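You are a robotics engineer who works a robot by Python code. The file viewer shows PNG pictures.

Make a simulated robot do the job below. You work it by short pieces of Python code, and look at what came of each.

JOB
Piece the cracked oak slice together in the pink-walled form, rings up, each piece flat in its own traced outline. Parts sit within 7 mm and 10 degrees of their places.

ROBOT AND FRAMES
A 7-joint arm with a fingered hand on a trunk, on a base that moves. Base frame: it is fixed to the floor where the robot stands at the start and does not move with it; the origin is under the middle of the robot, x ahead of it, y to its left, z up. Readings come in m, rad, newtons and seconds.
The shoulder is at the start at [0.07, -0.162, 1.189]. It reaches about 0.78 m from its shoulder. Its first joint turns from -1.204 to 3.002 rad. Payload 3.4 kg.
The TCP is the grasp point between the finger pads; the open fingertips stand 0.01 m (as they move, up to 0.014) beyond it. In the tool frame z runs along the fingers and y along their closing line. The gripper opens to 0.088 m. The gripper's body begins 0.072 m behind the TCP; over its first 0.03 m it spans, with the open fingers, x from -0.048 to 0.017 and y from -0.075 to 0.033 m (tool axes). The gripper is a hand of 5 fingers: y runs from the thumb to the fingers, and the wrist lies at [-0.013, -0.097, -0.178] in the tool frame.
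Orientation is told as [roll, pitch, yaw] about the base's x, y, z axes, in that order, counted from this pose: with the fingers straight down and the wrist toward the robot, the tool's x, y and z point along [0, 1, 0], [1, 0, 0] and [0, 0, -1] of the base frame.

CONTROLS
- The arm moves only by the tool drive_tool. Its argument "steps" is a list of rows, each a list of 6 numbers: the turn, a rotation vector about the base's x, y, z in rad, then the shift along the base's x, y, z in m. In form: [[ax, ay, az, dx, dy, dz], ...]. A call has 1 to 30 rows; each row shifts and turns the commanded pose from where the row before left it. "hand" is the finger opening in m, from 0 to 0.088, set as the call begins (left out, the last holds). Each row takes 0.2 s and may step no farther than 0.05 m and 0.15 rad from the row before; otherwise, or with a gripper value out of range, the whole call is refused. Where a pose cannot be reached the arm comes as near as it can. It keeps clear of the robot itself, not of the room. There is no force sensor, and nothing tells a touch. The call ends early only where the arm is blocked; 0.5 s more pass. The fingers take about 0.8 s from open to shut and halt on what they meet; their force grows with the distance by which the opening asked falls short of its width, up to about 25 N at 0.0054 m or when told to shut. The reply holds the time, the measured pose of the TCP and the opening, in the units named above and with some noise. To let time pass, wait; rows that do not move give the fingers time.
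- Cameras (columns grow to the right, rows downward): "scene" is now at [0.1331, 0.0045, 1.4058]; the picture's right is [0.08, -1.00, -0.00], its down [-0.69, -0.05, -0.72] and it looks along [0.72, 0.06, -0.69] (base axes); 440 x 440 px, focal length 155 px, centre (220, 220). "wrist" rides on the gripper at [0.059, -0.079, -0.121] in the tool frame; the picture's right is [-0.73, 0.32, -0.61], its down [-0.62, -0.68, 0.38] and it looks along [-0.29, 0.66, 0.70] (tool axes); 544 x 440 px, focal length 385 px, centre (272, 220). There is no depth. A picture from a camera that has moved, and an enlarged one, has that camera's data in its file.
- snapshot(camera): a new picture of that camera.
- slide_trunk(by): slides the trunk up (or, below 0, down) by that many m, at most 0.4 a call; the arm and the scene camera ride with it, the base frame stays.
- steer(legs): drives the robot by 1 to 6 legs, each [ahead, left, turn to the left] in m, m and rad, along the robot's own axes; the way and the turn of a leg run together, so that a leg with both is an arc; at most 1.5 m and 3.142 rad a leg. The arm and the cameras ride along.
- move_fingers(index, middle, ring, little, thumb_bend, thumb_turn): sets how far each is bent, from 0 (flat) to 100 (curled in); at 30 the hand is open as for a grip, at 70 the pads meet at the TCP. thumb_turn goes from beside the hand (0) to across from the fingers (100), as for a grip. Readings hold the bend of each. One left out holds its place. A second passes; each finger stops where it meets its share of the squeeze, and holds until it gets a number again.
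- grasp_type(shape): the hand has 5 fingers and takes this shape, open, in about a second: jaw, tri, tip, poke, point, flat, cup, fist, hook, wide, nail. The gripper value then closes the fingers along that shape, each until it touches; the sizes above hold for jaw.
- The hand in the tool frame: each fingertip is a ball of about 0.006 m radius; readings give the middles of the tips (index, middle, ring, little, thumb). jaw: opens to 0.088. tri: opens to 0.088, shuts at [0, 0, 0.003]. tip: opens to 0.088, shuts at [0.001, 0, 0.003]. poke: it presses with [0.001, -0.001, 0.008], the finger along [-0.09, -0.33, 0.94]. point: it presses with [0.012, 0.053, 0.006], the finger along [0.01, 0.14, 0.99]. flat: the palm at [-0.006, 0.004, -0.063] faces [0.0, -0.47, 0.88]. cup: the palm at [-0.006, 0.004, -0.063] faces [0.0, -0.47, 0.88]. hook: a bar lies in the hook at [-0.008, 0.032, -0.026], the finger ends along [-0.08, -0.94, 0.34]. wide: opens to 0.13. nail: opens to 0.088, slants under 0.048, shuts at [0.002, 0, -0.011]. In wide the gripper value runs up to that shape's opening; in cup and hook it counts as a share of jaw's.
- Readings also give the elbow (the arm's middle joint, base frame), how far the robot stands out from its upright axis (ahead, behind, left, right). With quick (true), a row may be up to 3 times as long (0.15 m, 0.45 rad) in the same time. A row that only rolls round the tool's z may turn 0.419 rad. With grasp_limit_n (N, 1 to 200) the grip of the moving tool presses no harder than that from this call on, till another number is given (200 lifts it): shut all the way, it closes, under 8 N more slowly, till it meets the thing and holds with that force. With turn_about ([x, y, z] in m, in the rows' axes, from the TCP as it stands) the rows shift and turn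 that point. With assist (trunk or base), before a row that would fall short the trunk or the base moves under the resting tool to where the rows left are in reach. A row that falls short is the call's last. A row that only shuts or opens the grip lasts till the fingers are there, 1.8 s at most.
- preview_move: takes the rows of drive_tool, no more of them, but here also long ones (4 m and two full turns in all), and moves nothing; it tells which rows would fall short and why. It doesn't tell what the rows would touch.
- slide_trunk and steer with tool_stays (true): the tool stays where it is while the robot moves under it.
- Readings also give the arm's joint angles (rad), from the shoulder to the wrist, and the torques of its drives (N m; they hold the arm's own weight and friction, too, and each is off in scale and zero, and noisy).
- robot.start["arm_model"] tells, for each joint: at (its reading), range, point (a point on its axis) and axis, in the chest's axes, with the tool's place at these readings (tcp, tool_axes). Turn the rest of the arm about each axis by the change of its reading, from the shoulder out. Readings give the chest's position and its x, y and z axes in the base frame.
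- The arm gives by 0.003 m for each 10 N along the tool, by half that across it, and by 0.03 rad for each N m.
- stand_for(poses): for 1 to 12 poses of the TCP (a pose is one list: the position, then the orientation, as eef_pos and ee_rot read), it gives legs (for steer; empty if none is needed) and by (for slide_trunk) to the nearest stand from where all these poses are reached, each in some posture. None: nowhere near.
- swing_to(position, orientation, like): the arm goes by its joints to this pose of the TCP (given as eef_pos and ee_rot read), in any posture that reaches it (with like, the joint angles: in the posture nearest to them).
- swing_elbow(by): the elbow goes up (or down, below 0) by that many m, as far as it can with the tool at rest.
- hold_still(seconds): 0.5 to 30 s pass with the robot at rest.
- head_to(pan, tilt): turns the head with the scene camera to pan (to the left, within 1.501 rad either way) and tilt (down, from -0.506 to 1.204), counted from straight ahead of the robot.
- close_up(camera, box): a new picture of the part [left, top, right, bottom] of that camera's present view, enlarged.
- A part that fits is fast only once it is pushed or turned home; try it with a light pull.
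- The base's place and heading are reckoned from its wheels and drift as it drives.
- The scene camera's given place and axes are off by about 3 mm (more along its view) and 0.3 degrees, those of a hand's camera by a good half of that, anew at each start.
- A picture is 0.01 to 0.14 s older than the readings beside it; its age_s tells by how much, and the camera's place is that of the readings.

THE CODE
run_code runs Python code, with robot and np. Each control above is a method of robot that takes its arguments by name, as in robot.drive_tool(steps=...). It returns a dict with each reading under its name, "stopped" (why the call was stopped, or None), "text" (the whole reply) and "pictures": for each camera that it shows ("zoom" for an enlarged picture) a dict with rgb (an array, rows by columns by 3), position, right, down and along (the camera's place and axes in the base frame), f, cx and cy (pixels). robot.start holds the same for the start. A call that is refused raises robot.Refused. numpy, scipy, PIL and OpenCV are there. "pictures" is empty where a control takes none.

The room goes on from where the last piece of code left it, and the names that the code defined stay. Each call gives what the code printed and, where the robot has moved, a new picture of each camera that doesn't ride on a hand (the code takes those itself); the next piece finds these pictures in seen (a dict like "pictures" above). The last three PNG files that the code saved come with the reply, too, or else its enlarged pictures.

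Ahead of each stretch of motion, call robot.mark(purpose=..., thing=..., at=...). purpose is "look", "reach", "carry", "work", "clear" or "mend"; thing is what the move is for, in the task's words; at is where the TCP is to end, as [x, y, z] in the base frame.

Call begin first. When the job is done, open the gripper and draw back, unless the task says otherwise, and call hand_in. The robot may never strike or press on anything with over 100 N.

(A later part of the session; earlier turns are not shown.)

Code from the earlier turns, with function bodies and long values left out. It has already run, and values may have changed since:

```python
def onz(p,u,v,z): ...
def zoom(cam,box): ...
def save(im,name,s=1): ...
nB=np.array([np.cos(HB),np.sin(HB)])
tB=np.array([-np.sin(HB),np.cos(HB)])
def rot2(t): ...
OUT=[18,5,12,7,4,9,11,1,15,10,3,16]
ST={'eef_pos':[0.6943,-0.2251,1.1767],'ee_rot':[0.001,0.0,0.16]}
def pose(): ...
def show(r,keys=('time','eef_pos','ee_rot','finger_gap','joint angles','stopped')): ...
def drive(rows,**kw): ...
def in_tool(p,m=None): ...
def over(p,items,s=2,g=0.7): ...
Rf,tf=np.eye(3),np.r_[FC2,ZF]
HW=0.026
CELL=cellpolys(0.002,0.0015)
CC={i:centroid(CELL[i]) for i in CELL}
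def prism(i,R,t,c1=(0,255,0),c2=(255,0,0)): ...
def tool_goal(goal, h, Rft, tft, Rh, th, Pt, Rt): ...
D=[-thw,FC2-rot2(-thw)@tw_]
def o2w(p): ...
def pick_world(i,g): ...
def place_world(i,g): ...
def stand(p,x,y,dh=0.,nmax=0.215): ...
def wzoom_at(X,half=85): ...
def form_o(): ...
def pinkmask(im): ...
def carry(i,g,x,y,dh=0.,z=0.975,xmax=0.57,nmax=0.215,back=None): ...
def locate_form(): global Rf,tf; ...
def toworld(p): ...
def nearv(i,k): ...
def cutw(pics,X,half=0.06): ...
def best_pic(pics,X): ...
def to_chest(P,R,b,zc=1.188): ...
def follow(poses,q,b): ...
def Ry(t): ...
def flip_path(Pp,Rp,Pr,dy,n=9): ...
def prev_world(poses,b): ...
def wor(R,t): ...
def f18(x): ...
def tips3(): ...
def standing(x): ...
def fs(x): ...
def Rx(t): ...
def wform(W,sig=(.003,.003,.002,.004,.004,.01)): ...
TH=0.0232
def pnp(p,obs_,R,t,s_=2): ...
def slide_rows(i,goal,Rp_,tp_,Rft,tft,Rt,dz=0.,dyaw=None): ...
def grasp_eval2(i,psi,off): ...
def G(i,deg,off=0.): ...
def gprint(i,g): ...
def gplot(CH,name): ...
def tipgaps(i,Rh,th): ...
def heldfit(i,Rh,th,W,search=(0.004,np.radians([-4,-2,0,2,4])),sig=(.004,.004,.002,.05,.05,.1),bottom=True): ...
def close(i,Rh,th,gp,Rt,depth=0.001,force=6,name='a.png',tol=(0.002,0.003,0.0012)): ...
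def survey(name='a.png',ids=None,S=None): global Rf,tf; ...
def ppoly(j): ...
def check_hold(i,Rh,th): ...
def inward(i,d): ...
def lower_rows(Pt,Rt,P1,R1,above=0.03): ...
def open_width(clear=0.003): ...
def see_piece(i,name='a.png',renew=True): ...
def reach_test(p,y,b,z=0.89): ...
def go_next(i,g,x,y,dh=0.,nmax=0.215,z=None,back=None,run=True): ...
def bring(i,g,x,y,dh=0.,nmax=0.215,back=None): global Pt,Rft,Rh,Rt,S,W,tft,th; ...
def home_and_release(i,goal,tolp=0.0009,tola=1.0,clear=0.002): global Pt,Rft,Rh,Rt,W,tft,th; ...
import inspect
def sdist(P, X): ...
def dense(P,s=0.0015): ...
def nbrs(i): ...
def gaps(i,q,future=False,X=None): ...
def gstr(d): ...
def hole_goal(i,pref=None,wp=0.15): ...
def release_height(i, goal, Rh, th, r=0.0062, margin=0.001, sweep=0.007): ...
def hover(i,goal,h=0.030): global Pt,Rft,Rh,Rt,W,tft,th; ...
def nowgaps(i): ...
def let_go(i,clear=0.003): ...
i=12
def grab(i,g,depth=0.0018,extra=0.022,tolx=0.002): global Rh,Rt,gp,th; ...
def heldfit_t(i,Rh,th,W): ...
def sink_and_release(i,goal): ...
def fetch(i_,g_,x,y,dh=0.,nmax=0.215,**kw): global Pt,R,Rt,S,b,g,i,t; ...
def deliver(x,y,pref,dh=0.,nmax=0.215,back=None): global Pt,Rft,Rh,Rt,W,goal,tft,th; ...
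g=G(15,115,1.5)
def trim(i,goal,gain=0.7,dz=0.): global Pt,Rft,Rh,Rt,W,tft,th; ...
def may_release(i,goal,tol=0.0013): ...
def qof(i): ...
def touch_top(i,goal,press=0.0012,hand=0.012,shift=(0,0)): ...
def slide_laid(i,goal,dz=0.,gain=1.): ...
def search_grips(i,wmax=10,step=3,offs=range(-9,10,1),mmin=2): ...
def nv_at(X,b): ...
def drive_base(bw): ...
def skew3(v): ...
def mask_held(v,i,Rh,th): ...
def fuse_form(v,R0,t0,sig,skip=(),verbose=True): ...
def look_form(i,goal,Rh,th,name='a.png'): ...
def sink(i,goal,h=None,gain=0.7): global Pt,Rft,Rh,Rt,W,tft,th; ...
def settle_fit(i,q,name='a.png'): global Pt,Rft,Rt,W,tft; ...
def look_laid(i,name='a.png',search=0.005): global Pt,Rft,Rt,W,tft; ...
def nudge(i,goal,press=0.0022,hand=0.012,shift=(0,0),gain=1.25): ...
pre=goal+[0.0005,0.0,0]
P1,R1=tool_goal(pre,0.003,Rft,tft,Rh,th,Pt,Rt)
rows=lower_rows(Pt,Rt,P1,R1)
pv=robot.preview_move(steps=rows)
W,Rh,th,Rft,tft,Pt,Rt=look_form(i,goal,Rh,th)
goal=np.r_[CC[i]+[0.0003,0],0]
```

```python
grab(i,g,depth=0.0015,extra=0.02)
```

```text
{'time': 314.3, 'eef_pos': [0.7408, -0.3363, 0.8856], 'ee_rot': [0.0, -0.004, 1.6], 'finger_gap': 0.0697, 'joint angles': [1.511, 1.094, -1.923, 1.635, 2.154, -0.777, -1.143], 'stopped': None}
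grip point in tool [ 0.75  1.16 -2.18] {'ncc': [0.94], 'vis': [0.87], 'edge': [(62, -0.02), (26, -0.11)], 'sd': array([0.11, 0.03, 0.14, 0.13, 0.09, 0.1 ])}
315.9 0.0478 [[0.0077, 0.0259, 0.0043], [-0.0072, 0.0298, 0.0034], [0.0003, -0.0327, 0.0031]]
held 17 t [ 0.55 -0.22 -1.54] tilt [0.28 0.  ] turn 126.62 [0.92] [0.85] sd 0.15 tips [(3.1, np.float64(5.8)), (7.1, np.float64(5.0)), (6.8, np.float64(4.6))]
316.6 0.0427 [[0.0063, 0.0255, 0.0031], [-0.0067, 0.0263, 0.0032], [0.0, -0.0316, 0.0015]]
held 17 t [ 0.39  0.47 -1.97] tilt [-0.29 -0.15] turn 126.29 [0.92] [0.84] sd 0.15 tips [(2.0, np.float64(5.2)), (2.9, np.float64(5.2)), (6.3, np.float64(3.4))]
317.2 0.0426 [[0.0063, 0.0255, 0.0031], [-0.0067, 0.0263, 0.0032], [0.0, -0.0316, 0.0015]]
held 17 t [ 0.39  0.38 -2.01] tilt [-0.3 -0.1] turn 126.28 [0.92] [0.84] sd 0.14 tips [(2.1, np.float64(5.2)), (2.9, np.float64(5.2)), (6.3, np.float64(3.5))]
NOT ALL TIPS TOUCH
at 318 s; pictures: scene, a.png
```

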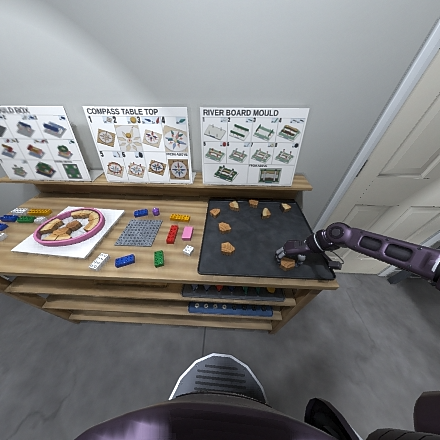

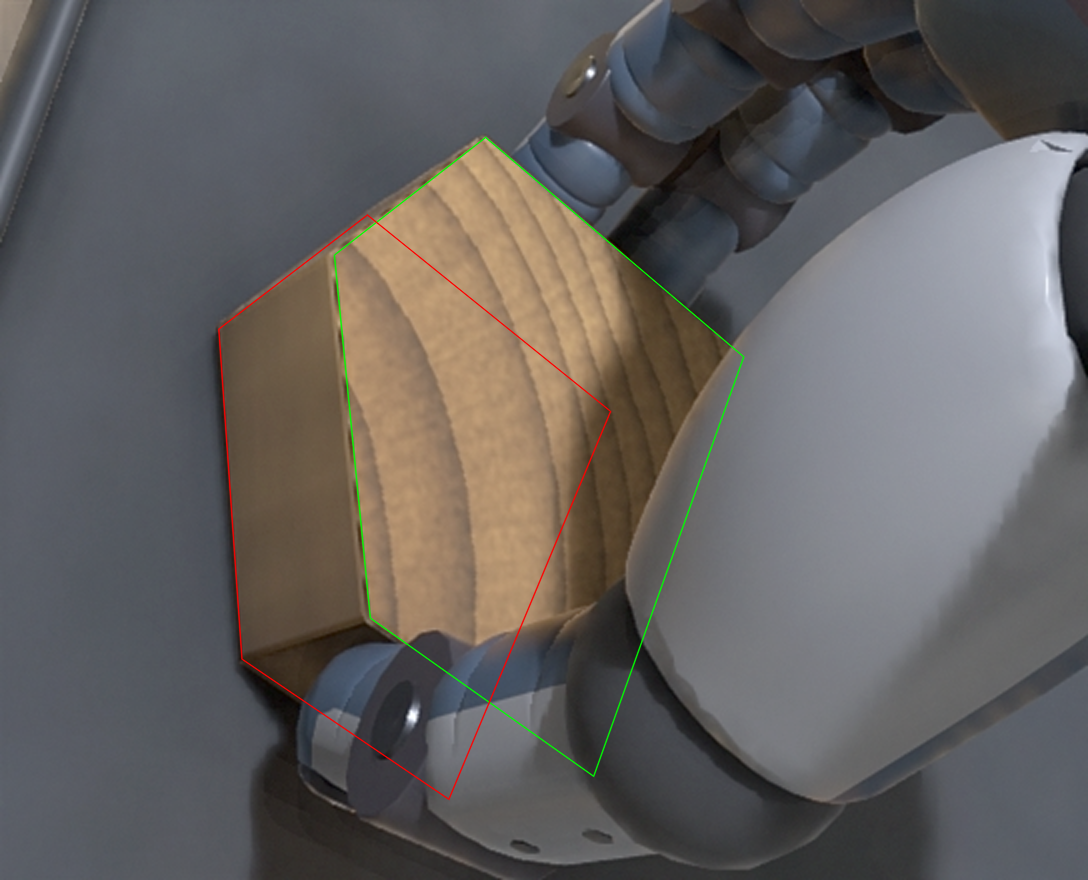

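```python
def close(i,Rh,th,gp,Rt,depth=0.001,force=12,name='a.png',tol=(0.002,0.003,0.0012)):
    e=gp-[0,-0.0008,-depth]; e=e*(np.abs(e)>np.array(tol))
    if e.any():
        drive([[0,0,0,*map(float,Rt@e)]]); th=th-e; print('corrected',np.round(e*1e3,1))
    r=drive([[0]*6,[0]*6],hand=0.0,grasp_limit_n=force)
    for k in range(3):
        print(r['time'],r['finger_gap'],tips3())
        W=wzoom_at(np.array(r['eef_pos']),105); Rh,th=heldfit(i,Rh,th,W,search=(0.005,np.radians([-6,-3,0,3,6]))); ds=[d for d,_ in tipgaps(i,Rh,th)]
        if (ds[0]+ds[1])/2+ds[2]<11.3 and max(ds[:2])<6.3: break
        if k<2: r=drive([[0]*6])
    else: print('NOT ALL TIPS TOUCH')
    save(over(in_tool(W[-1]),prism(i,Rh,th)),name); return Rh,th
def deliver(x,y,pref,dh=0.,nmax=0.215,back=None,wp=0.15):
    global goal,W,Rh,th,Rft,tft,Pt,Rt
    bring(i,g,x,y,dh,nmax,back); goal=hole_goal(i,pref,wp)
    W,Rh,th,Rft,tft,Pt,Rt=look_form(i,goal,Rh,th)
    assert np.linalg.norm(Rt@tft+Pt-tf)<0.005
    return hover(i,goal,(HW if i in OUT else TH)+0.004)
deliver(0.58,-0.08,np.r_[CC[i]+[0.0010,-0.0006],0])
```

```text
place rel [ 0.58 -0.08] 27
{'time': 320.5, 'eef_pos': [0.812, -0.1651, 0.9664], 'ee_rot': [-0.001, 0.001, 0.735], 'finger_gap': 0.0426, 'joint angles': [1.806, 0.604, -2.07, 1.642, 1.271, -0.674, 0.791], 'stopped': None}
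held 17 t [ 0.69  0.06 -2.25] tilt [-0.51  0.17] turn 126.86 [0.92] [0.83] sd 0.12 tips [(2.4, np.float64(5.3)), (3.4, np.float64(5.3)), (5.8, np.float64(4.2))]
  shifted 0.5 mm 0.7 deg 0.0426 [[0.0063, 0.0255, 0.0031], [-0.0067, 0.0263, 0.0032], [0.0007, -0.0315, 0.0019]]
legs [[0.053, 0.746, 0.026]] landed off [ 0.002 -0.01  -0.001] None t 324.6
form: shift [-6.5  6.1  0.1] 0.36 {'lines': (518, 0.07), 'wall': (594, 0.1), 'bad': 122}
base n,v [0.212 0.464] heading -0.4
held 17 t [ 0.86  0.04 -2.26] tilt [0.41 0.45] turn 126.97 [0.95] [0.81] sd 0.13 tips [(3.0, np.float64(6.2)), (3.4, np.float64(4.6)), (5.8, np.float64(4.4))]
  shifted 0.2 mm 1.0 deg 0.0423 [[0.0082, 0.0261, 0.0042], [-0.0082, 0.0263, 0.0025], [0.0007, -0.0315, 0.0019]]
goal off [ 1.  -0.6] 0.0 {5: 2.5, 6: 3.8, 18: 2.2}
held 17 t [ 1.12 -0.24 -2.71] tilt [0.59 0.68] turn 127.19 [0.93] [0.81] sd 0.15 tips [(3.3, np.float64(6.5)), (3.8, np.float64(5.0)), (5.5, np.float64(5.0))]
   tight [ 0.85  0.04 -2.28] [  0.28   0.47 126.86] [0.96]
  form: lines (326, 0.04) wall (140, 0.09) fused shift at tcp [-0.05  0.01  0.1 ] laid {10: ([-0.2, 0.0], 0.33), 18: ([-0.1, 0.0], 0.69), 12: ([-0.0, -0.0], 0.54), 16: ([0.1, -0.1], 0.96), 6: ([-0.0, -0.0], 0.99)}
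  form vs readings [-0.11  0.17 -0.08]
piece 17 bottom off (mm) [  4.67 -20.78] height 66.7 tilt [-0.46  0.19] turn -1.65
{'time': 325.5, 'eef_pos': [0.6396, 0.5895, 0.928], 'ee_rot': [0.004, -0.009, 0.788], 'finger_gap': 0.0423, 'joint angles': [1.705, 0.555, -2.061, 1.609, 1.147, -0.628, 0.867], 'stopped': None}
held 17 t [ 1.07 -0.25 -2.72] tilt [0.05 0.62] turn 126.78 [0.96] [0.81] sd 0.11 tips [(3.3, np.float64(6.6)), (3.7, np.float64(4.9)), (5.5, np.float64(5.0))]
   tight [ 0.9  -0.03 -2.39] [  0.11   0.49 126.77] [0.96]
  form: lines (229, 0.03) wall (138, 0.08) fused shift at tcp [-0.08 -0.01  0.11] laid {10: ([-0.1, 0.0], 0.82), 16: ([0.1, -0.1], 0.96), 6: ([-0.0, -0.0], 0.99)}
  form vs readings [-0.21 -0.28 -0.01]
piece 17 bottom off (mm) [-0.36  0.92] height 27.63 tilt [0.22 0.12] turn -0.08
  gaps {5: 3.5, 6: 3.2, 18: 2.0} lowest corner 27.5
at 326 s; pictures: scene, a.png
```

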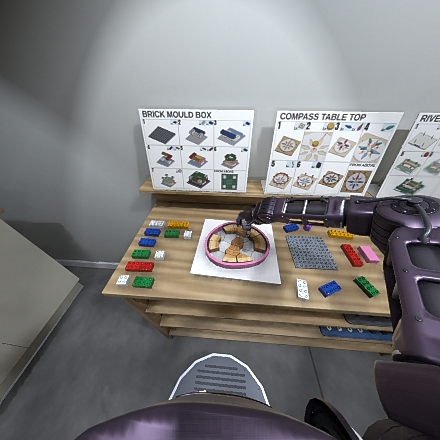

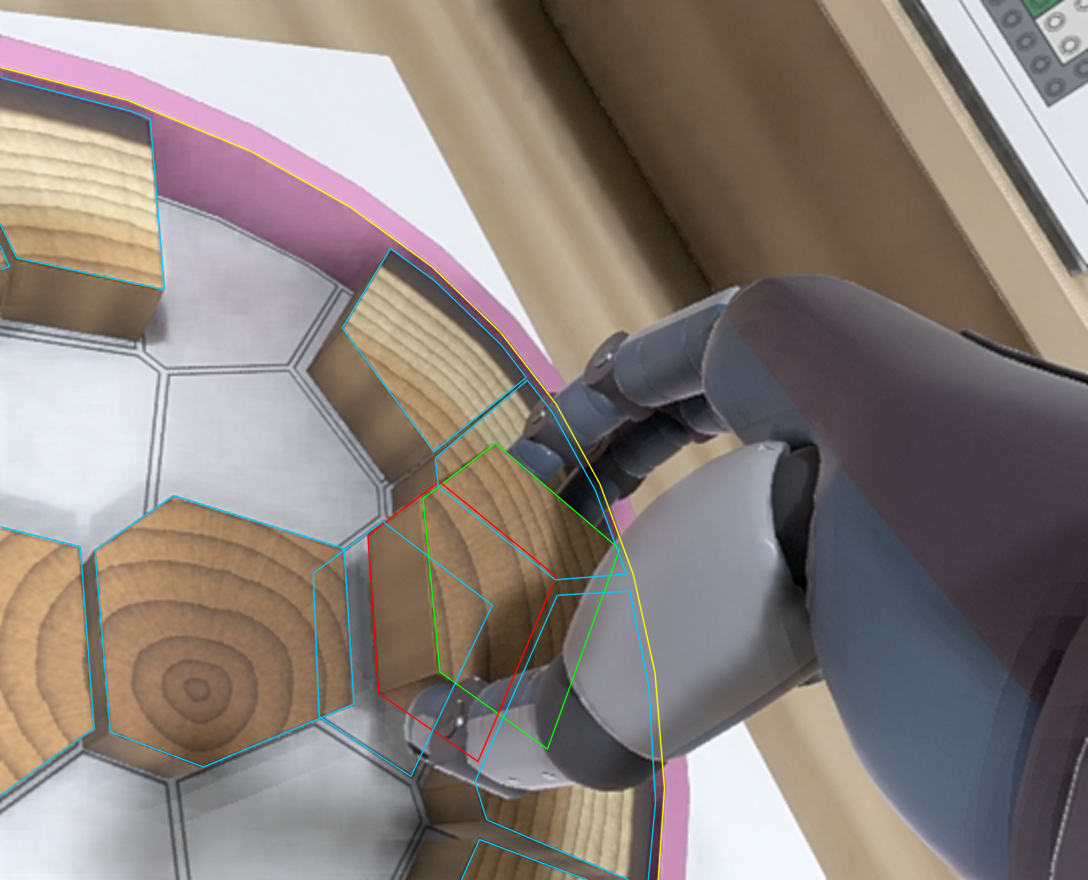

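```python
src=inspect.getsource(release_height).replace("q=Rh.T@(np.array(X_)-th)","q=Rh.T@(np.array([X_[0],X_[1],0.0033])-th)"); exec(src)
sink(i,goal)
if may_release(i,goal,0.0015): print(let_go(i))
```

```text
corr [ 0.25 -0.64]
{'time': 326.7, 'eef_pos': [0.6401, 0.5894, 0.9132], 'ee_rot': [0.004, -0.01, 0.788], 'finger_gap': 0.0423, 'joint angles': [1.667, 0.553, -2.059, 1.595, 1.103, -0.613, 0.887], 'stopped': None}
held 17 t [ 0.84 -0.02 -2.37] tilt [0.15 0.49] turn 126.83 [0.96] [0.81] sd 0.16 tips [(3.1, np.float64(6.3)), (3.5, np.float64(4.7)), (5.7, np.float64(4.5))]
   tight [ 0.85 -0.02 -2.38] [  0.14   0.49 126.83] [0.96]
  form: lines (221, 0.04) wall (121, 0.08) fused shift at tcp [-0.07 -0.04  0.09] laid {10: ([-0.1, 0.0], 0.87), 16: ([0.1, -0.1], 0.95), 6: ([0.0, 0.0], 0.94)}
  form vs readings [0.06 0.04 0.03]
piece 17 bottom off (mm) [-0.79  0.14] height 12.55 tilt [0.21 0.1 ] turn -0.12
  release height 12.7
  gaps {5: 3.1, 6: 3.0, 18: 2.8} lowest corner 12.5
328.1 0.058 [[0.0084, 0.035, 0.0032], [-0.0064, 0.0345, 0.0029], [0.0, -0.0365, 0.0017]]
  form: lines (233, 0.04) wall (126, 0.08) fused shift at tcp [-0.05 -0.04  0.08] laid {10: ([-0.1, 0.0], 0.87), 16: ([0.1, -0.1], 0.95), 6: ([-0.2, 0.1], 1.0)}
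settled [0.96] [0.93]
piece 17 bottom off (mm) [ 1.3  -0.22] height -0.81 tilt [-0.17 -0.04] turn -0.93
piece 17 bottom off (mm) [ 0.84 -0.2 ] height -0.23 tilt [-0.  0.] turn -0.8
  gaps {0: 2.3, 5: 3.3, 6: 3.3, 14: 2.3, 18: 1.9}
True
at 328 s; pictures: scene, a.png
```

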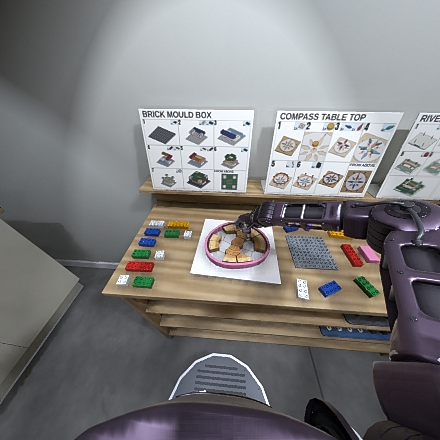

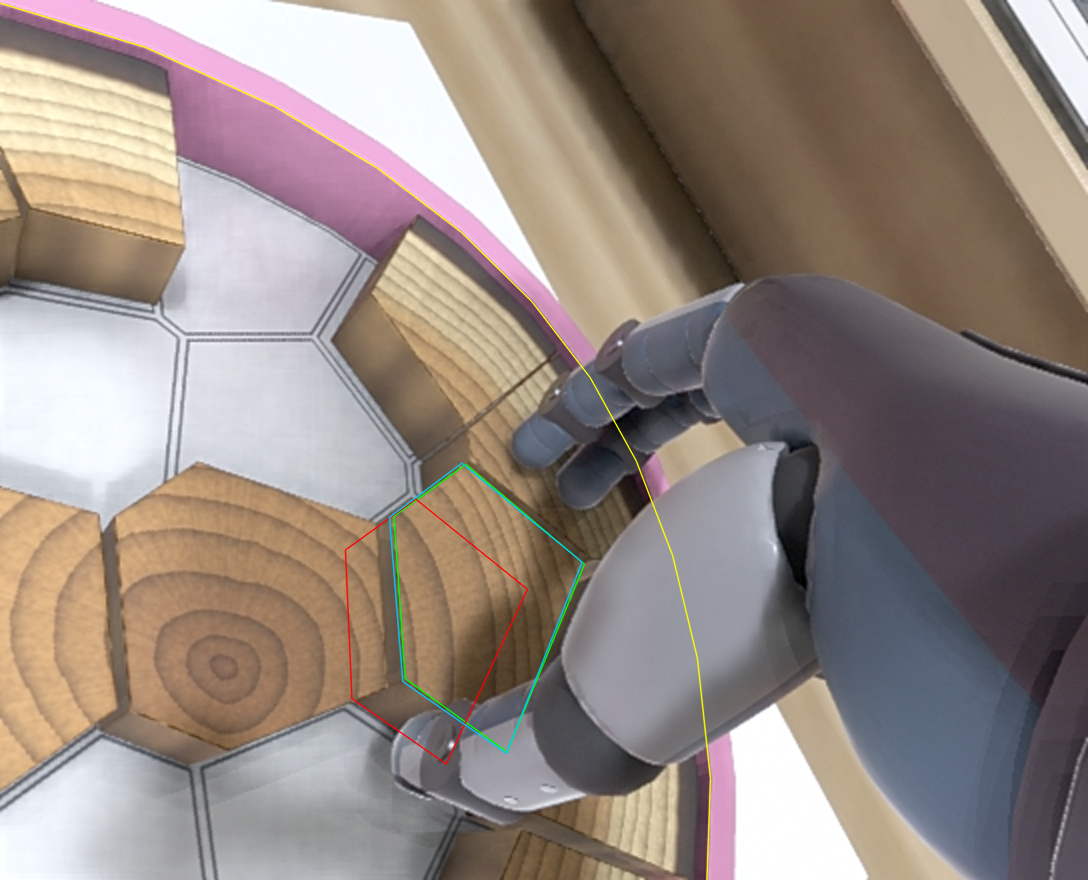

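```python
o=search_grips(14,wmax=12.5,mmin=1,step=4); print(); o=search_grips(8,wmax=6,mmin=4,step=4)
print(np.round((CELL[14]-CC[14])*1e3,1))
```

```text
6 [ 16. -15.   7.]
  5.5 14 place  -84 pick -141 wedge  4.3 margin 12 off   3 w 50 skew -2.0 wall  28 [ 12. -16.  11.]
  5.2 14 place  -80 pick -137 wedge  5.0 margin 11 off   1 w 51 skew -1.2 wall  30 [  8. -18.  15.]
  6.0 14 place  -76 pick -133 wedge  5.5 margin  7 off  -1 w 52 skew -0.4 wall  32 [  4. -19.  19.]
  7.8 14 place  -68 pick -125 wedge  3.8 margin  2 off  -3 w 55 skew  1.0 wall  35 [-4. -4. 12.]
  3.5 14 place  -64 pick -121 wedge  1.4 margin  2 off  -1 w 55 skew  1.9 wall  36 [-8. -8. 11.]
  3.5 14 place  -60 pick -117 wedge  1.1 margin  2 off   1 w 56 skew  2.9 wall  36 [-12. -12.  10.]
  8.5 14 place  -56 pick -113 wedge  2.3 margin  1 off   3 w 57 skew  3.3 wall  37 [  7. -16.   9.]
 13.4 14 place   -4 pick  -61 wedge  2.6 margin  3 off  -9 w 52 skew -1.6 wall  29 [ 22. -15.   1.]
 12.2 14 place    0 pick  -57 wedge  2.2 margin  1 off  -7 w 52 skew -3.5 wall  28 [ 18. -13.   2.]
 11.2 14 place    4 pick  -53 wedge  3.2 margin  1 off  -6 w 52 skew -3.4 wall  27 [14. 14. -8.]
  5.6 14 place    8 pick  -49 wedge  1.4 margin  2 off  -4 w 51 skew -2.4 wall  26 [10. 10. -8.]
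  2.8 14 place   12 pick  -45 wedge  0.8 margin  2 off  -2 w 50 skew -1.5 wall  25 [ 6.  6. -8.]
  1.3 14 place   16 pick  -41 wedge  1.9 margin  2 off   1 w 50 skew -0.6 wall  24 [2. 2. 1.]
  1.3 14 place   20 pick  -37 wedge  0.3 margin  2 off   3 w 50 skew  0.3 wall  22 [-2. -2.  1.]
  6.1 14 place   24 pick  -33 wedge  2.3 margin  2 off   5 w 50 skew  1.3 wall  20 [-6. -6.  1.]
 10.8 14 place   28 pick  -29 wedge  3.2 margin  1 off   7 w 50 skew  2.2 wall  18 [ -5. -10.   1.]
 14.0 14 place   32 pick  -25 wedge  2.3 margin  1 off   8 w 50 skew  2.1 wall  18 [ 21. -14.  -8.]
 19.7 14 place   36 pick  -21 wedge  9.9 margin  1 off   6 w 49 skew  3.0 wall  18 [ 18. -18. -20.]
 18.2 14 place   40 pick  -17 wedge  9.4 margin  1 off   4 w 47 skew  3.9 wall  18 [ 16. -22. -16.]
  8.8 14 place   64 pick    6 wedge  3.9 margin  3 off   2 w 46 skew -3.4 wall  18 [ 21. -21.   8.]
  8.3 14 place   68 pick   10 wedge  4.7 margin  3 off   0 w 47 skew -2.7 wall  18 [ 17. -22.  12.]
 11.5 14 place   72 pick   14 wedge  7.9 margin  2 off  -1 w 48 skew -2.4 wall  18 [ 13. -13.  16.]
 16.0 14 place   76 pick   18 wedge  8.6 margin  1 off  -3 w 49 skew -1.6 wall  19 [  9. -15.  20.]
  8.2 14 place   80 pick   22 wedge  0.4 margin  1 off  -5 w 51 skew -0.8 wall  19 [  5. -16.   5.]
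  4.1 14 place   84 pick   26 wedge  1.0 margin  1 off  -4 w 51 skew -0.3 wall  21 [ 1.  1. -3.]
  1.8 14 place   88 pick   30 wedge  2.3 margin  3 off  -2 w 51 skew  0.7 wall  23 [-3. -3. -2.]
  2.6 14 place   92 pick   34 wedge  1.1 margin  2 off   1 w 51 skew  1.6 wall  25 [-7. -7.  9.]
  3.9 14 place   96 pick   38 wedge  0.2 margin  2 off   3 w 52 skew  2.5 wall  28 [-11. -11.  10.]
  7.8 14 place  100 pick   42 wedge  2.1 margin  2 off   4 w 53 skew  3.2 wall  29 [  2. -15.   2.]
  8.7 14 place  104 pick   46 wedge  3.6 margin  3 off   3 w 53 skew  3.6 wall  30 [ 12. -19.  -4.]
  6.2 14 place  140 pick   82 wedge  0.9 margin  2 off  -2 w 56 skew -4.4 wall  36 [ 19.  16. -16.]
  4.0 14 place  144 pick   86 wedge  1.3 margin  4 off  -2 w 54 skew -3.4 wall  34 [ 15.  15. -17.]
  0.2 14 place  148 pick   90 wedge  1.3 margin  5 off   0 w 53 skew -2.4 wall  34 [ 11.  11. -13.]
 -0.2 14 place  152 pick   94 wedge  1.3 margin  5 off   1 w 53 skew -1.5 wall  33 [ 7.  7. -9.]
 -0.0 14 place  156 pick   98 wedge  1.3 margin  6 off   4 w 52 skew -0.6 wall  33 [ 3.  3. -5.]
  1.4 14 place  160 pick  102 wedge  1.3 margin  5 off   6 w 52 skew  0.3 wall  33 [-1. -1. -1.]
  4.0 14 place  164 pick  106 wedge  0.1 margin  4 off   8 w 52 skew  1.2 wall  33 [-1. -5.  3.]
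  8.0 14 place  168 pick  110 wedge  1.7 margin  2 off   7 w 53 skew  2.0 wall  30 [ 7. -9.  5.]

  7.7  8 place -180 pick   51 wedge  4.2 margin  6 off  -4 w 56 skew  3.1 wall  34 [-13. -13.  21.]
  2.1  8 place -144 pick   87 wedge  0.5 margin  5 off   0 w 56 skew -5.1 wall  31 [ 21.  21. -22.]
  2.9  8 place -140 pick   91 wedge  1.4 margin  8 off   3 w 54 skew -4.1 wall  30 [ 17.  17. -14.]
  4.4  8 place -136 pick   95 wedge  1.6 margin  8 off   5 w 53 skew -3.1 wall  30 [ 13.  13. -16.]
  3.6  8 place -132 pick   99 wedge  0.5 margin  7 off   8 w 52 skew -2.1 wall  30 [ 9.  9. -8.]
  7.2  8 place -116 pick  115 wedge  4.1 margin  9 off   8 w 49 skew  1.4 wall  31 [ 8. -7. -9.]
  5.3  8 place -112 pick  119 wedge  1.2 margin 11 off   7 w 49 skew  1.9 wall  31 [ 15. -11.  -5.]
  3.2  8 place -108 pick  123 wedge  0.7 margin 12 off   5 w 49 skew  2.7 wall  30 [ 14. -15.  -1.]
  2.1  8 place -104 pick  127 wedge  0.0 margin  8 off   3 w 49 skew  3.6 wall  30 [ 12. -19.   3.]
  0.4  8 place  -76 pick  155 wedge  0.1 margin  4 off   2 w 49 skew -2.1 wall  29 [ 9.  7. -8.]
 -3.3  8 place  -72 pick  159 wedge  0.4 margin  6 off   1 w 49 skew -1.2 wall  30 [ 5.  5. -4.]
 -5.3  8 place  -68 pick  163 wedge  0.4 margin  7 off   0 w 48 skew -0.3 wall  31 [ 1.  1. -0.]
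 -3.4  8 place  -64 pick  167 wedge  0.6 margin  8 off  -1 w 49 skew  0.7 wall  32 [-2. -3.  4.]
 -0.0  8 place  -60 pick  171 wedge  0.4 margin  7 off  -4 w 49 skew  1.6 wall  32 [-7. -7.  8.]
  2.8  8 place  -56 pick  175 wedge  0.4 margin  7 off  -6 w 50 skew  2.5 wall  32 [-11. -11.  12.]
  7.7  8 place  -52 pick  179 wedge  0.5 margin  4 off  -8 w 51 skew  3.5 wall  32 [-15. -15.  16.]
  7.1  8 place  -28 pick -156 wedge  4.2 margin  4 off  -3 w 53 skew -1.5 wall  32 [  7.   7. -15.]
  3.9  8 place  -24 pick -152 wedge  4.2 margin  6 off  -3 w 52 skew -0.6 wall  33 [  3.   3. -11.]
  0.3  8 place  -20 pick -148 wedge  4.2 margin  6 off   0 w 52 skew  0.3 wall  33 [-1. -1. -7.]
 -0.3  8 place  -16 pick -144 wedge  4.2 margin  8 off   0 w 52 skew  1.3 wall  34 [-5. -5. -3.]
  0.9  8 place  -12 pick -140 wedge  4.2 margin 10 off   0 w 52 skew  2.2 wall  35 [-9. -9.  1.]
  2.1  8 place   -8 pick -136 wedge  4.2 margin 11 off   0 w 53 skew  3.2 wall  35 [-13. -13.   5.]
  3.3  8 place   -4 pick -132 wedge  4.2 margin 10 off   0 w 54 skew  4.2 wall  36 [-17. -17.   9.]
  4.5  8 place    0 pick -128 wedge  4.2 margin  7 off   0 w 55 skew  5.2 wall  36 [-21. -21.  13.]
  5.4  8 place   52 pick  -76 wedge  1.1 margin 10 off  -5 w 50 skew -4.3 wall  30 [21. -6. -5.]
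  5.7  8 place   56 pick  -72 wedge  0.2 margin  9 off  -8 w 50 skew -3.0 wall  31 [ 17. -15.  -1.]
  8.4  8 place   60 pick  -68 wedge  3.3 margin  7 off  -9 w 50 skew -2.7 wall  30 [13. -5.  3.]
  5.3  8 place  100 pick  -28 wedge  5.4 margin  4 off   0 w 50 skew -2.5 wall  28 [ 12.  -8. -13.]
 -2.9  8 place  104 pick  -24 wedge  0.4 margin  7 off   0 w 49 skew -1.9 wall  28 [ 8.  8. -9.]
 -4.1  8 place  108 pick  -20 wedge  0.4 margin  9 off   0 w 49 skew -1.0 wall  29 [ 4.  4. -5.]
 -5.3  8 place  112 pick  -16 wedge  0.4 margin  8 off   0 w 48 skew -0.1 wall  29 [ 0.  0. -1.]
 -4.4  8 place  116 pick  -12 wedge  0.4 margin  7 off   0 w 49 skew  0.8 wall  30 [-4. -4.  3.]
 -2.4  8 place  120 pick   -8 wedge  0.4 margin  6 off   1 w 49 skew  1.8 wall  31 [-8. -8.  7.]
  0.4  8 place  124 pick   -4 wedge  0.4 margin  6 off   3 w 50 skew  2.7 wall  32 [-12. -12.  11.]
  3.4  8 place  128 pick    0 wedge  0.4 margin  5 off   4 w 51 skew  3.7 wall  31 [-16. -16.  15.]
  5.3  8 place  152 pick   23 wedge  0.2 margin  5 off   7 w 52 skew -3.2 wall  30 [15. -2. -7.]
  1.9  8 place  156 pick   27 wedge  1.4 margin 10 off   4 w 52 skew -2.1 wall  30 [ 11. -11.  -3.]
 -0.8  8 place  160 pick   31 wedge  0.3 margin 12 off   2 w 52 skew -1.3 wall  31 [  7. -11.   1.]
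 -2.1  8 place  164 pick   35 wedge  0.9 margin 12 off   0 w 52 skew -0.5 wall  31 [  3. -10.   5.]
  0.5  8 place  168 pick   39 wedge  1.9 margin 12 off  -2 w 53 skew  0.3 wall  31 [ -1. -10.   9.]
  2.1  8 place  172 pick   43 wedge  4.2 margin  7 off   0 w 53 skew  1.2 wall  34 [-5. -5. 13.]
  4.1  8 place  176 pick   47 wedge  4.2 margin  6 off  -1 w 54 skew  2.1 wall  34 [-9. -9. 17.]
[[-15.1  26.1]
 [-28.2  -7.2]
 [  0.9 -26.7]
 [ 23.7 -19.4]
 [ 26.2 -12.2]
 [ 14.2  23.6]]
at 328 s; pictures: none, as the robot has not moved
```

```python
g14=G(14,150,0.5); gprint(14,g14); pw,yw=place_world(14,g14); print(pw@nB,pw@tB)
for x,y,dh in((0.50,-0.30,40),(0.48,-0.33,45),(0.45,-0.37,50),(0.48,-0.34,50),(0.42,-0.40,55),(0.46,-0.38,55),(0.52,-0.28,45)):
    b_=stand(pw,x,y,np.radians(dh)); print(dh,reach_test(pw,yw,b_,z=0.915),round(b_[:2]@nB,3),round(b_[:2]@tB,3))
pw,yw=pick_world(14,g14); print(reach_test(pw,yw,stand(pw,0.47,-0.22)))
```

```text
14 place  150 pick   92 wedge  1.3 margin  6 off   0 w 53 skew -2.0 wall  33 [  9.   9. -11.]
0.7832279750761878 0.448947656358682
40 ([0.5, -0.3], 101, 15) 0.207 0.357
45 ([0.48, -0.33], 96, 20) 0.21 0.343
50 ([0.45, -0.37], 91, 20) 0.211 0.342
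50 ([0.48, -0.34], 91, 20) 0.214 0.3
55 ([0.42, -0.4], 86, 25) 0.215 0.334
55 ([0.46, -0.38], 86, 20) 0.208 0.29
45 ([0.52, -0.28], 96, 15) 0.215 0.279
([0.47, -0.22], 83, '>30')
at 328 s; pictures: scene
```

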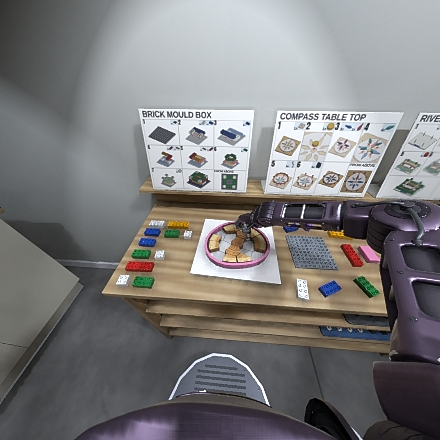

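```python
fetch(14,G(14,152,1.3),0.47,-0.22)
```

```text
14 place  152 pick   94 wedge  1.3 margin  6 off   1 w 53 skew -1.5 wall  33 [ 7.  7. -9.]
pick rel [ 0.47 -0.22] 85
{'time': 330.6, 'eef_pos': [0.6047, 0.3846, 0.9893], 'ee_rot': [-0.007, -0.005, 1.795], 'finger_gap': 0.058, 'joint angles': [1.66, 1.082, -1.758, 1.511, 2.224, -1.185, -1.227], 'stopped': None}
form (412, 0.07) (601, 0.1)
10 off   1.6   1.1 turn  -0.7  moved  0.0 -0.0 [0.99] [0.95] 
18 off   1.7  -1.2 turn   0.2  moved -0.0 -0.1 [0.96] [1.0] 
 9 off  -0.3  -1.0 turn   0.2  moved -0.0 -0.0 [0.97] [0.9] 
 7 off  -0.6  -1.0 turn   0.0  moved -0.0 -0.0 [0.96] [0.97] 
11 off  -0.3   1.8 turn  -0.9  moved -0.0 -0.0 [0.98] [1.0] 
12 off  -2.3  -2.5 turn  -0.2  moved -0.0 -0.0 [0.98] [0.98] 
16 off   2.5  -1.8 turn  -0.6  moved  0.0 -0.0 [0.97] [0.98] 
15 off   2.5   0.6 turn  -2.7  moved  0.0 -0.0 [0.99] [0.99] 
 5 off  -0.0  -2.7 turn  -1.5  moved -0.0 -0.0 [0.98] [0.98] 
13 off  -1.1   0.2 turn   0.2  moved -0.0 -0.0 [0.98] [1.0] 
 6 off  -1.3  -0.5 turn   0.1  moved -0.2  0.1 [0.97] [1.0] 
17 off   0.6  -0.2 turn  -0.8  moved -0.2 -0.0 [0.97] [1.0] 
legs [[-0.02, -0.528, 0.008]] landed off [ 0.005 -0.005  0.012] None t 334.4
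tray: seen [0, 1, 2, 8, 14] resid [0.  0.1 0.2 0.1 0.1] drift change [ 0.3 -2.4] 0.09
base n,v [ 0.194 -0.067] heading 0.6
seen 14 [ 0.4  0.1 -0.1] [0.97] [1.0]
  edges [ 0.06  0.34 -0.73] [(103, -0.04), (42, 0.09)]
  texture renewed
[-0.026  0.018 -0.101] [ 0.4657 -0.2194]
at 334 s; pictures: scene, b.png, a.png
```

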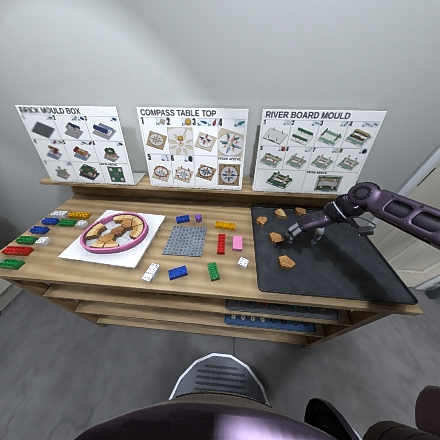

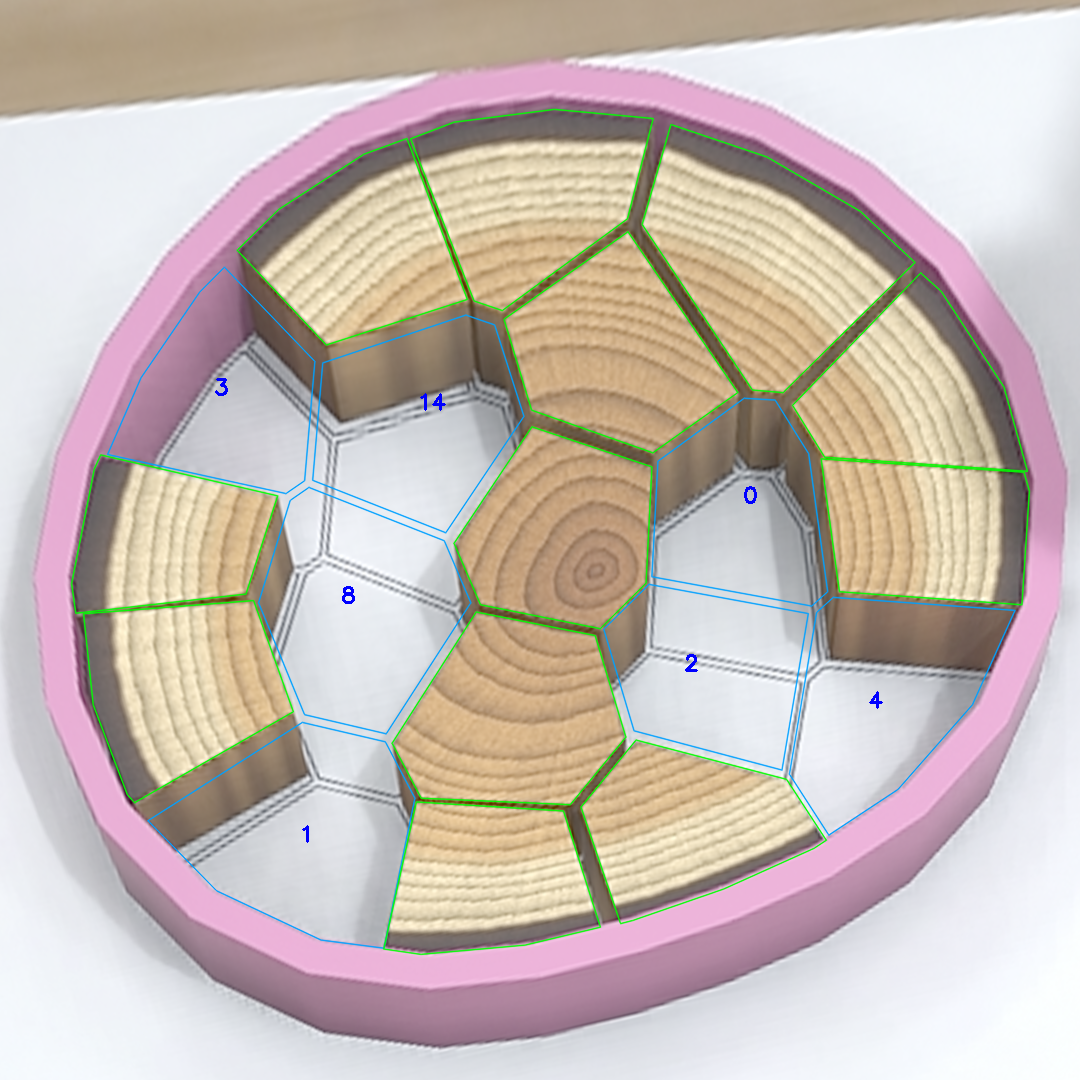

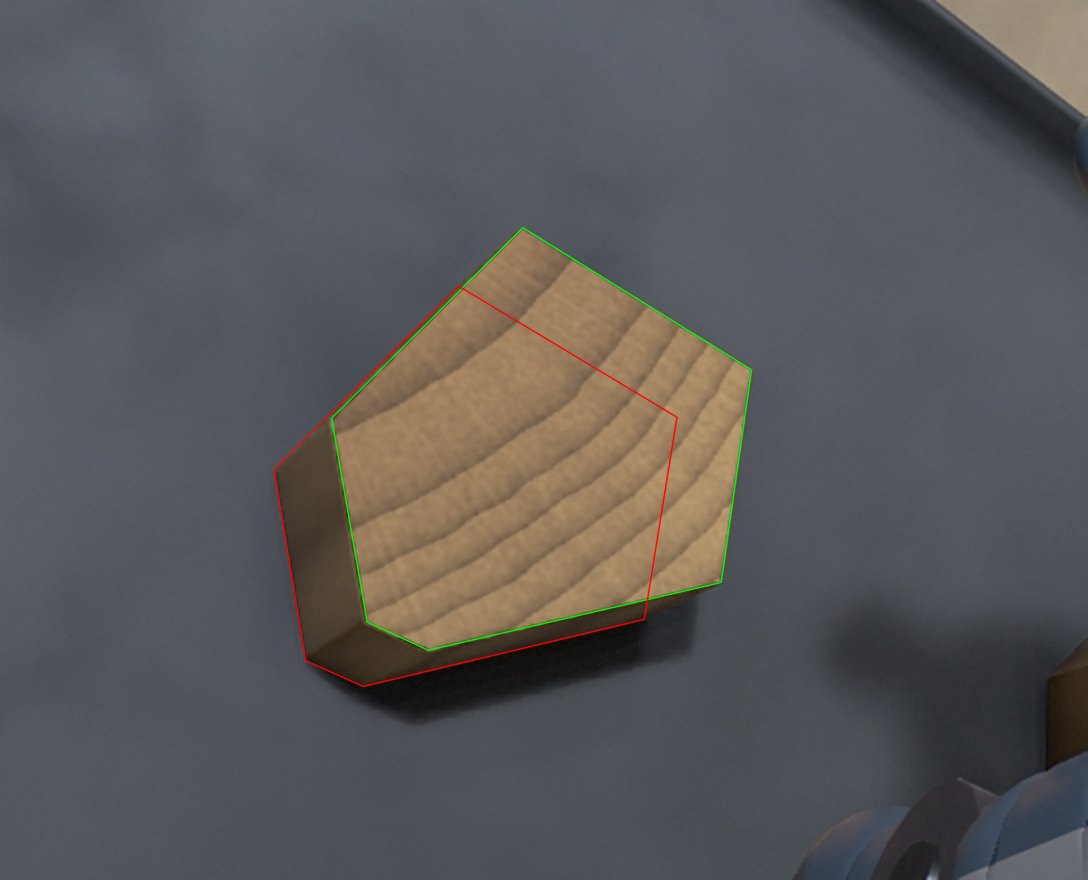

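```python
grab(i,g,depth=0.0018,extra=0.018,tolx=0.0013)
def tips_local(i,Rh,th): return np.round([(Rh.T@(np.array(X_)-th))[:2]*1e3 for X_ in tips3()],1)
print(tips_local(i,Rh,th), np.round((g['tips']-CC[i])*1e3,1))
```

```text
{'time': 336.0, 'eef_pos': [0.7245, -0.1013, 0.8866], 'ee_rot': [-0.002, -0.001, 1.804], 'finger_gap': 0.0724, 'joint angles': [1.454, 1.065, -1.82, 1.588, 2.161, -0.916, -1.267], 'stopped': None}
grip point in tool [-0.82 -1.8  -1.46] {'ncc': [0.93], 'vis': [0.8], 'edge': [(61, -0.04), (40, 0.07)], 'sd': array([0.05, 0.08, 0.12, 0.09, 0.11, 0.07])}
338.2 0.047 [[0.007, 0.0298, 0.0028], [-0.0078, 0.03, 0.0032], [-0.0003, -0.0316, 0.0023]]
held 14 t [-2.89  3.45 -0.73] tilt [-0.03 -0.32] turn -114.97 [0.93] [0.8] sd 0.15 tips [(3.3, np.float64(3.7)), (2.6, np.float64(4.1)), (5.9, np.float64(2.8))]
[[-28.    2.2]
 [-22.   15.7]
 [ 30.7 -17.1]] [[-29.2   6.6]
 [-24.4  19. ]
 [ 30.6 -17.8]]
at 338 s; pictures: scene, a.png
```

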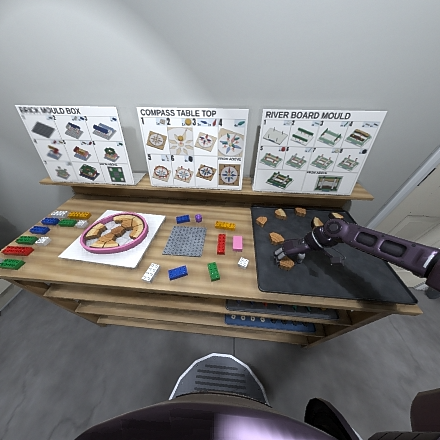

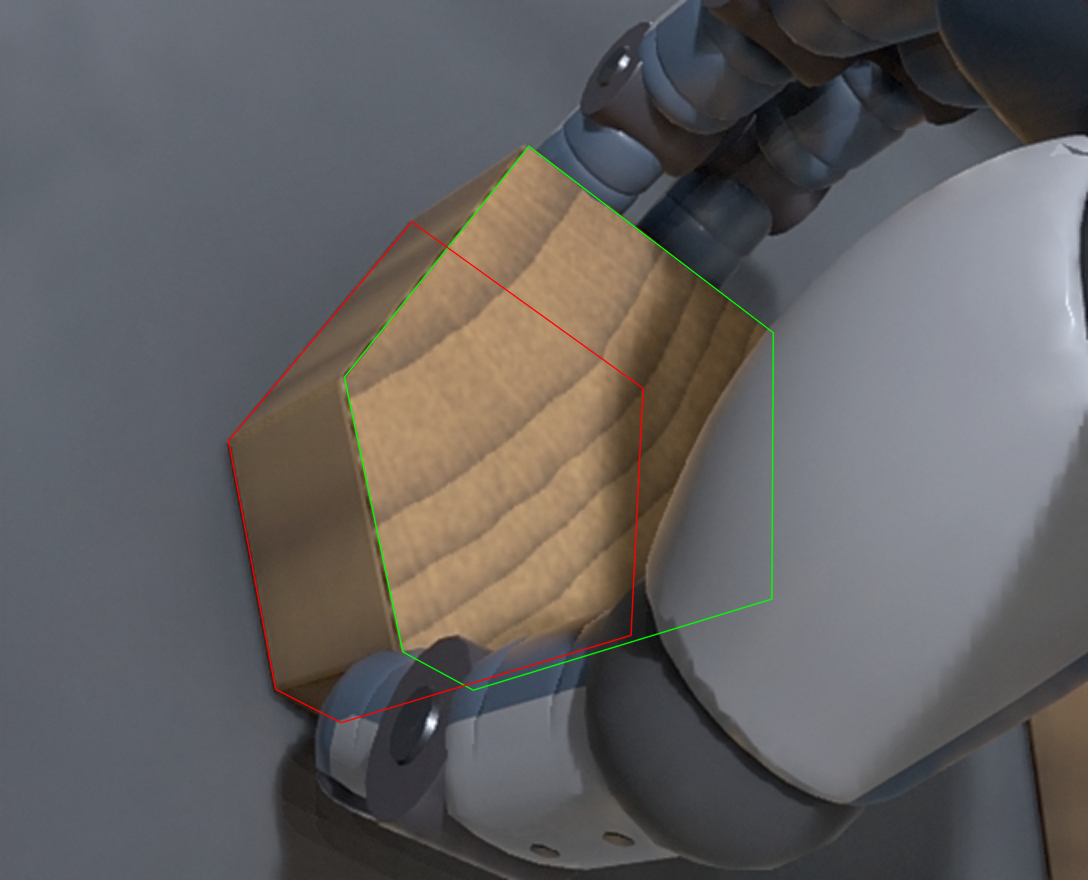

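```python
g=G(14,155,2.8)
b=carry(i,g,0.47,-0.34,np.radians(47),z=0.965,nmax=0.21); Rh,th,d,a=check_hold(i,Rh,th); assert d<0.0025 and a<3.5
P_,R_=pose(); print('elbow',nv_at(ST['elbow'],b),'wrist',nv_at(P_+R_@[-0.013,-0.097,-0.178],b),'tcp',nv_at(P_,b),'base',b[:2]@nB,b[:2]@tB)
assert nv_at(ST['elbow'],b)[0]<0.8 and nv_at(P_+R_@[-0.013,-0.097,-0.178],b)[0]<0.88
print(tips_local(i,Rh,th)); save(over(in_tool(wzoom_at(P_,105)[-1]),prism(i,Rh,th)),'a.png')
```

```text
place rel [ 0.472 -0.342] 99
{'time': 340.5, 'eef_pos': [0.7769, -0.2133, 0.9644], 'ee_rot': [0.001, -0.001, 2.038], 'finger_gap': 0.0465, 'joint angles': [1.831, 1.018, -2.206, 1.124, 2.532, -1.403, -1.859], 'stopped': None}
held 14 t [-2.9   3.27 -1.07] tilt [-0.34  0.11] turn -115.67 [0.91] [0.81] sd 0.14 tips [(3.6, np.float64(3.9)), (2.7, np.float64(4.2)), (4.9, np.float64(2.8))]
  shifted 0.4 mm 0.9 deg 0.0465 [[0.007, 0.0298, 0.0028], [-0.0078, 0.03, 0.0032], [0.0006, -0.031, 0.0016]]
elbow [0.683 0.238 1.214] wrist [0.872 0.408 1.142] tcp [0.785 0.452 0.964] base 0.21000000000000002 0.33533110972918856
[[-28.2   2.6]
 [-22.   16. ]
 [ 29.4 -18. ]]
at 340 s; pictures: scene, a.png
```

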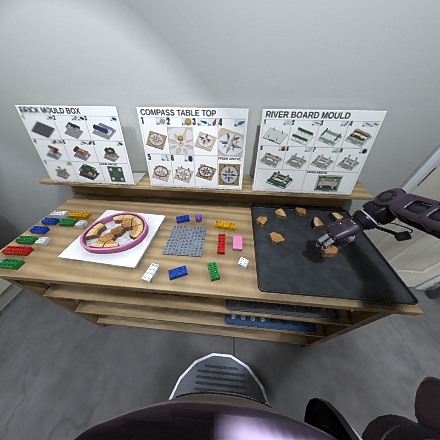

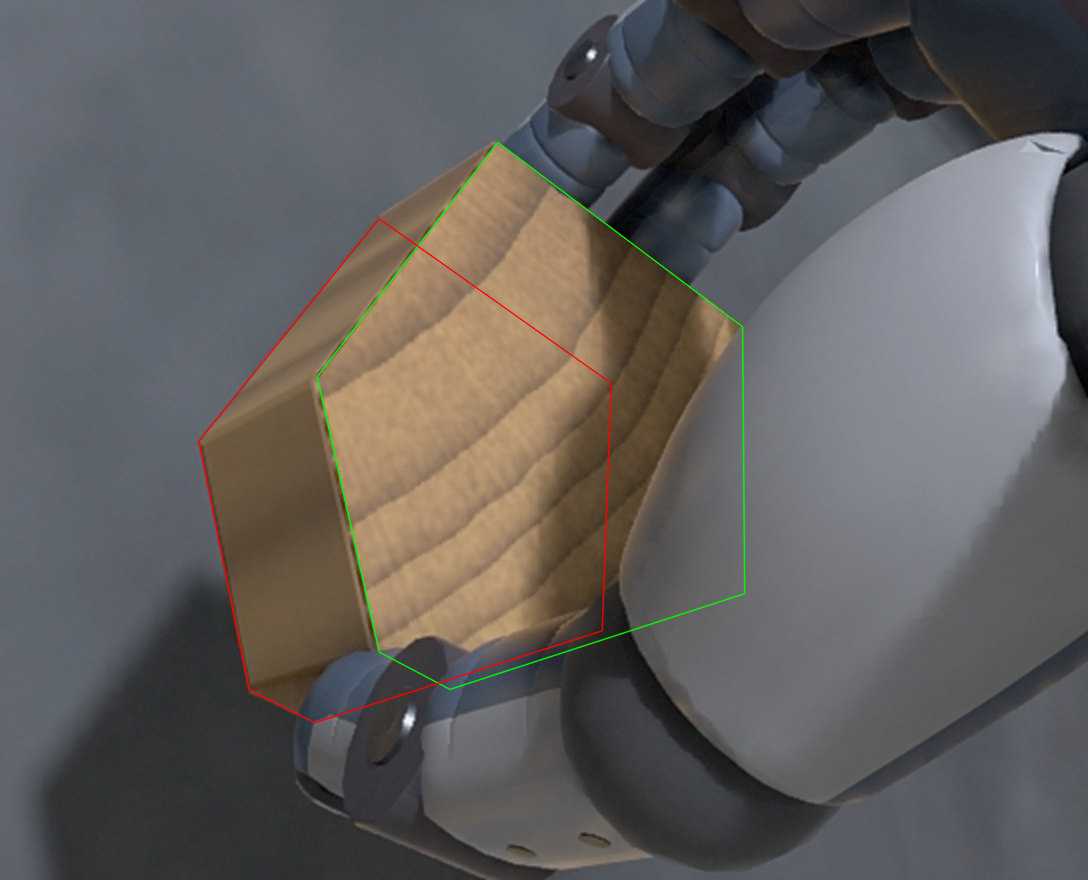

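```python
z=zoom('scene',[20,150,140,230]); save(z['rgb'],'a.png'); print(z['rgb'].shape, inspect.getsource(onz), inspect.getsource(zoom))
```

```text
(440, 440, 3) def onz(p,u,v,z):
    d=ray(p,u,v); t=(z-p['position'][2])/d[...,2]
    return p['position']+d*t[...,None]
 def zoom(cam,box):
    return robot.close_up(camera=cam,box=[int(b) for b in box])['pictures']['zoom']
at 340 s; pictures: a.png
```

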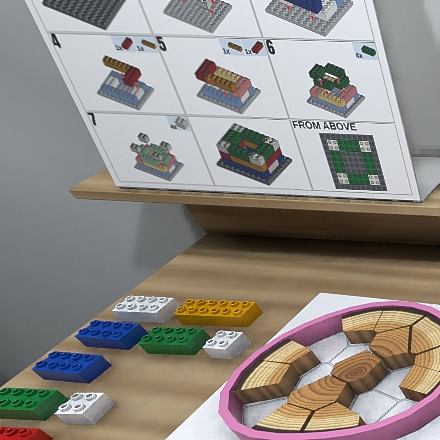

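```python
for u,v_ in((119,187),(420,201),(72,192),(420,208)):
    X=onz(z,u,v_,1.012); w=o2w(X[:2]); print(u,v_,round(w@nB,3),round(w@tB,3))
save(z['rgb'],'a.png')
```

```text
119 187 0.943 0.824
420 201 0.941 0.401
72 192 0.926 0.875
420 208 0.925 0.393
at 340 s; pictures: a.png
```

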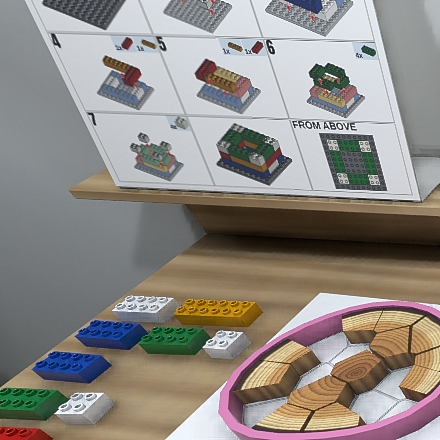

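```python
drive_base(b); S=locate_form(); Rh,th,d,a=check_hold(i,Rh,th)
goal=hole_goal(i,np.r_[CC[i]+[0.0012,0.0002],0])
W,Rh,th,Rft,tft,Pt,Rt=look_form(i,goal,Rh,th); assert np.linalg.norm(Rt@tft+Pt-tf)<0.005
hover(i,goal,TH+0.004)
```

```text
two legs 0.243 0.201 0.212
legs [[0.036, 0.2, 0.405], [0.136, 0.152, 0.405]] landed off [ 0.004 -0.001 -0.   ] None t 344.0
form: shift [-2.5  7.8 -0. ] 0.73 {'lines': (434, 0.07), 'wall': (566, 0.1), 'bad': 158}
base n,v [0.212 0.332] heading 46.2
held 14 t [-2.95  3.11 -1.13] tilt [-0.5   0.12] turn -115.46 [0.98] [0.78] sd 0.11 tips [(3.7, np.float64(4.0)), (2.9, np.float64(4.2)), (4.7, np.float64(2.8))]
  shifted 0.2 mm 0.3 deg 0.0462 [[0.007, 0.0298, 0.0028], [-0.0078, 0.03, 0.0032], [0.0006, -0.031, 0.0016]]
goal off [1.2 0.2] 0.0 {6: 3.9, 16: 2.4, 17: 2.1, 18: 2.9}
held 14 t [-2.95  3.12 -1.13] tilt [-0.51  0.11] turn -115.47 [0.98] [0.78] sd 0.11 tips [(3.7, np.float64(4.0)), (2.9, np.float64(4.2)), (4.8, np.float64(2.8))]
   tight [-2.94  3.11 -1.14] [  -0.48    0.14 -115.45] [0.98]
  form: lines (220, 0.03) wall (197, 0.09) fused shift at tcp [ 0.09 -0.01  0.2 ] laid {18: ([0.0, 0.1], 0.63), 9: ([-0.1, 0.1], 0.9), 11: ([-0.1, 0.0], 0.98), 16: ([0.1, -0.0], 0.57), 5: ([0.0, -0.1], 0.33), 13: ([-0.1, -0.0], 1.0), 6: ([-0.0, -0.0], 1.0), 17: ([0.0, -0.0], 1.0)}
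  form vs readings [ 0.85 -0.43 -0.05]
piece 14 bottom off (mm) [ 4.93 -4.06] height 62.58 tilt [-0.55  0.06] turn -0.55
{'time': 344.7, 'eef_pos': [0.6155, 0.6391, 0.9294], 'ee_rot': [-0.006, -0.001, 2.862], 'finger_gap': 0.0459, 'joint angles': [1.731, 1.005, -2.178, 1.121, 2.529, -1.335, -1.902], 'stopped': None}
held 14 t [-2.68  3.1  -1.2 ] tilt [-0.63  0.15] turn -114.87 [0.98] [0.78] sd 0.11 tips [(3.6, np.float64(4.0)), (2.9, np.float64(4.3)), (4.8, np.float64(2.9))]
   tight [-2.7   3.13 -1.15] [  -0.59    0.15 -114.87] [0.98]
  form: lines (197, 0.03) wall (180, 0.08) fused shift at tcp [ 0.15 -0.05  0.2 ] laid {18: ([0.0, 0.0], 0.46), 9: ([-0.1, 0.1], 0.91), 11: ([-0.1, 0.0], 0.98), 16: ([0.1, -0.0], 0.42), 13: ([-0.1, -0.0], 1.0), 6: ([-0.0, -0.0], 1.0), 17: ([0.0, -0.0], 1.0)}
  form vs readings [0.09 0.28 0.14]
piece 14 bottom off (mm) [-0.05 -0.27] height 27.37 tilt [-0.25 -0.07] turn -0.66
  gaps {6: 3.5, 16: 2.7, 17: 2.0, 18: 2.9} lowest corner 27.2
at 345 s; pictures: scene, a.png
```

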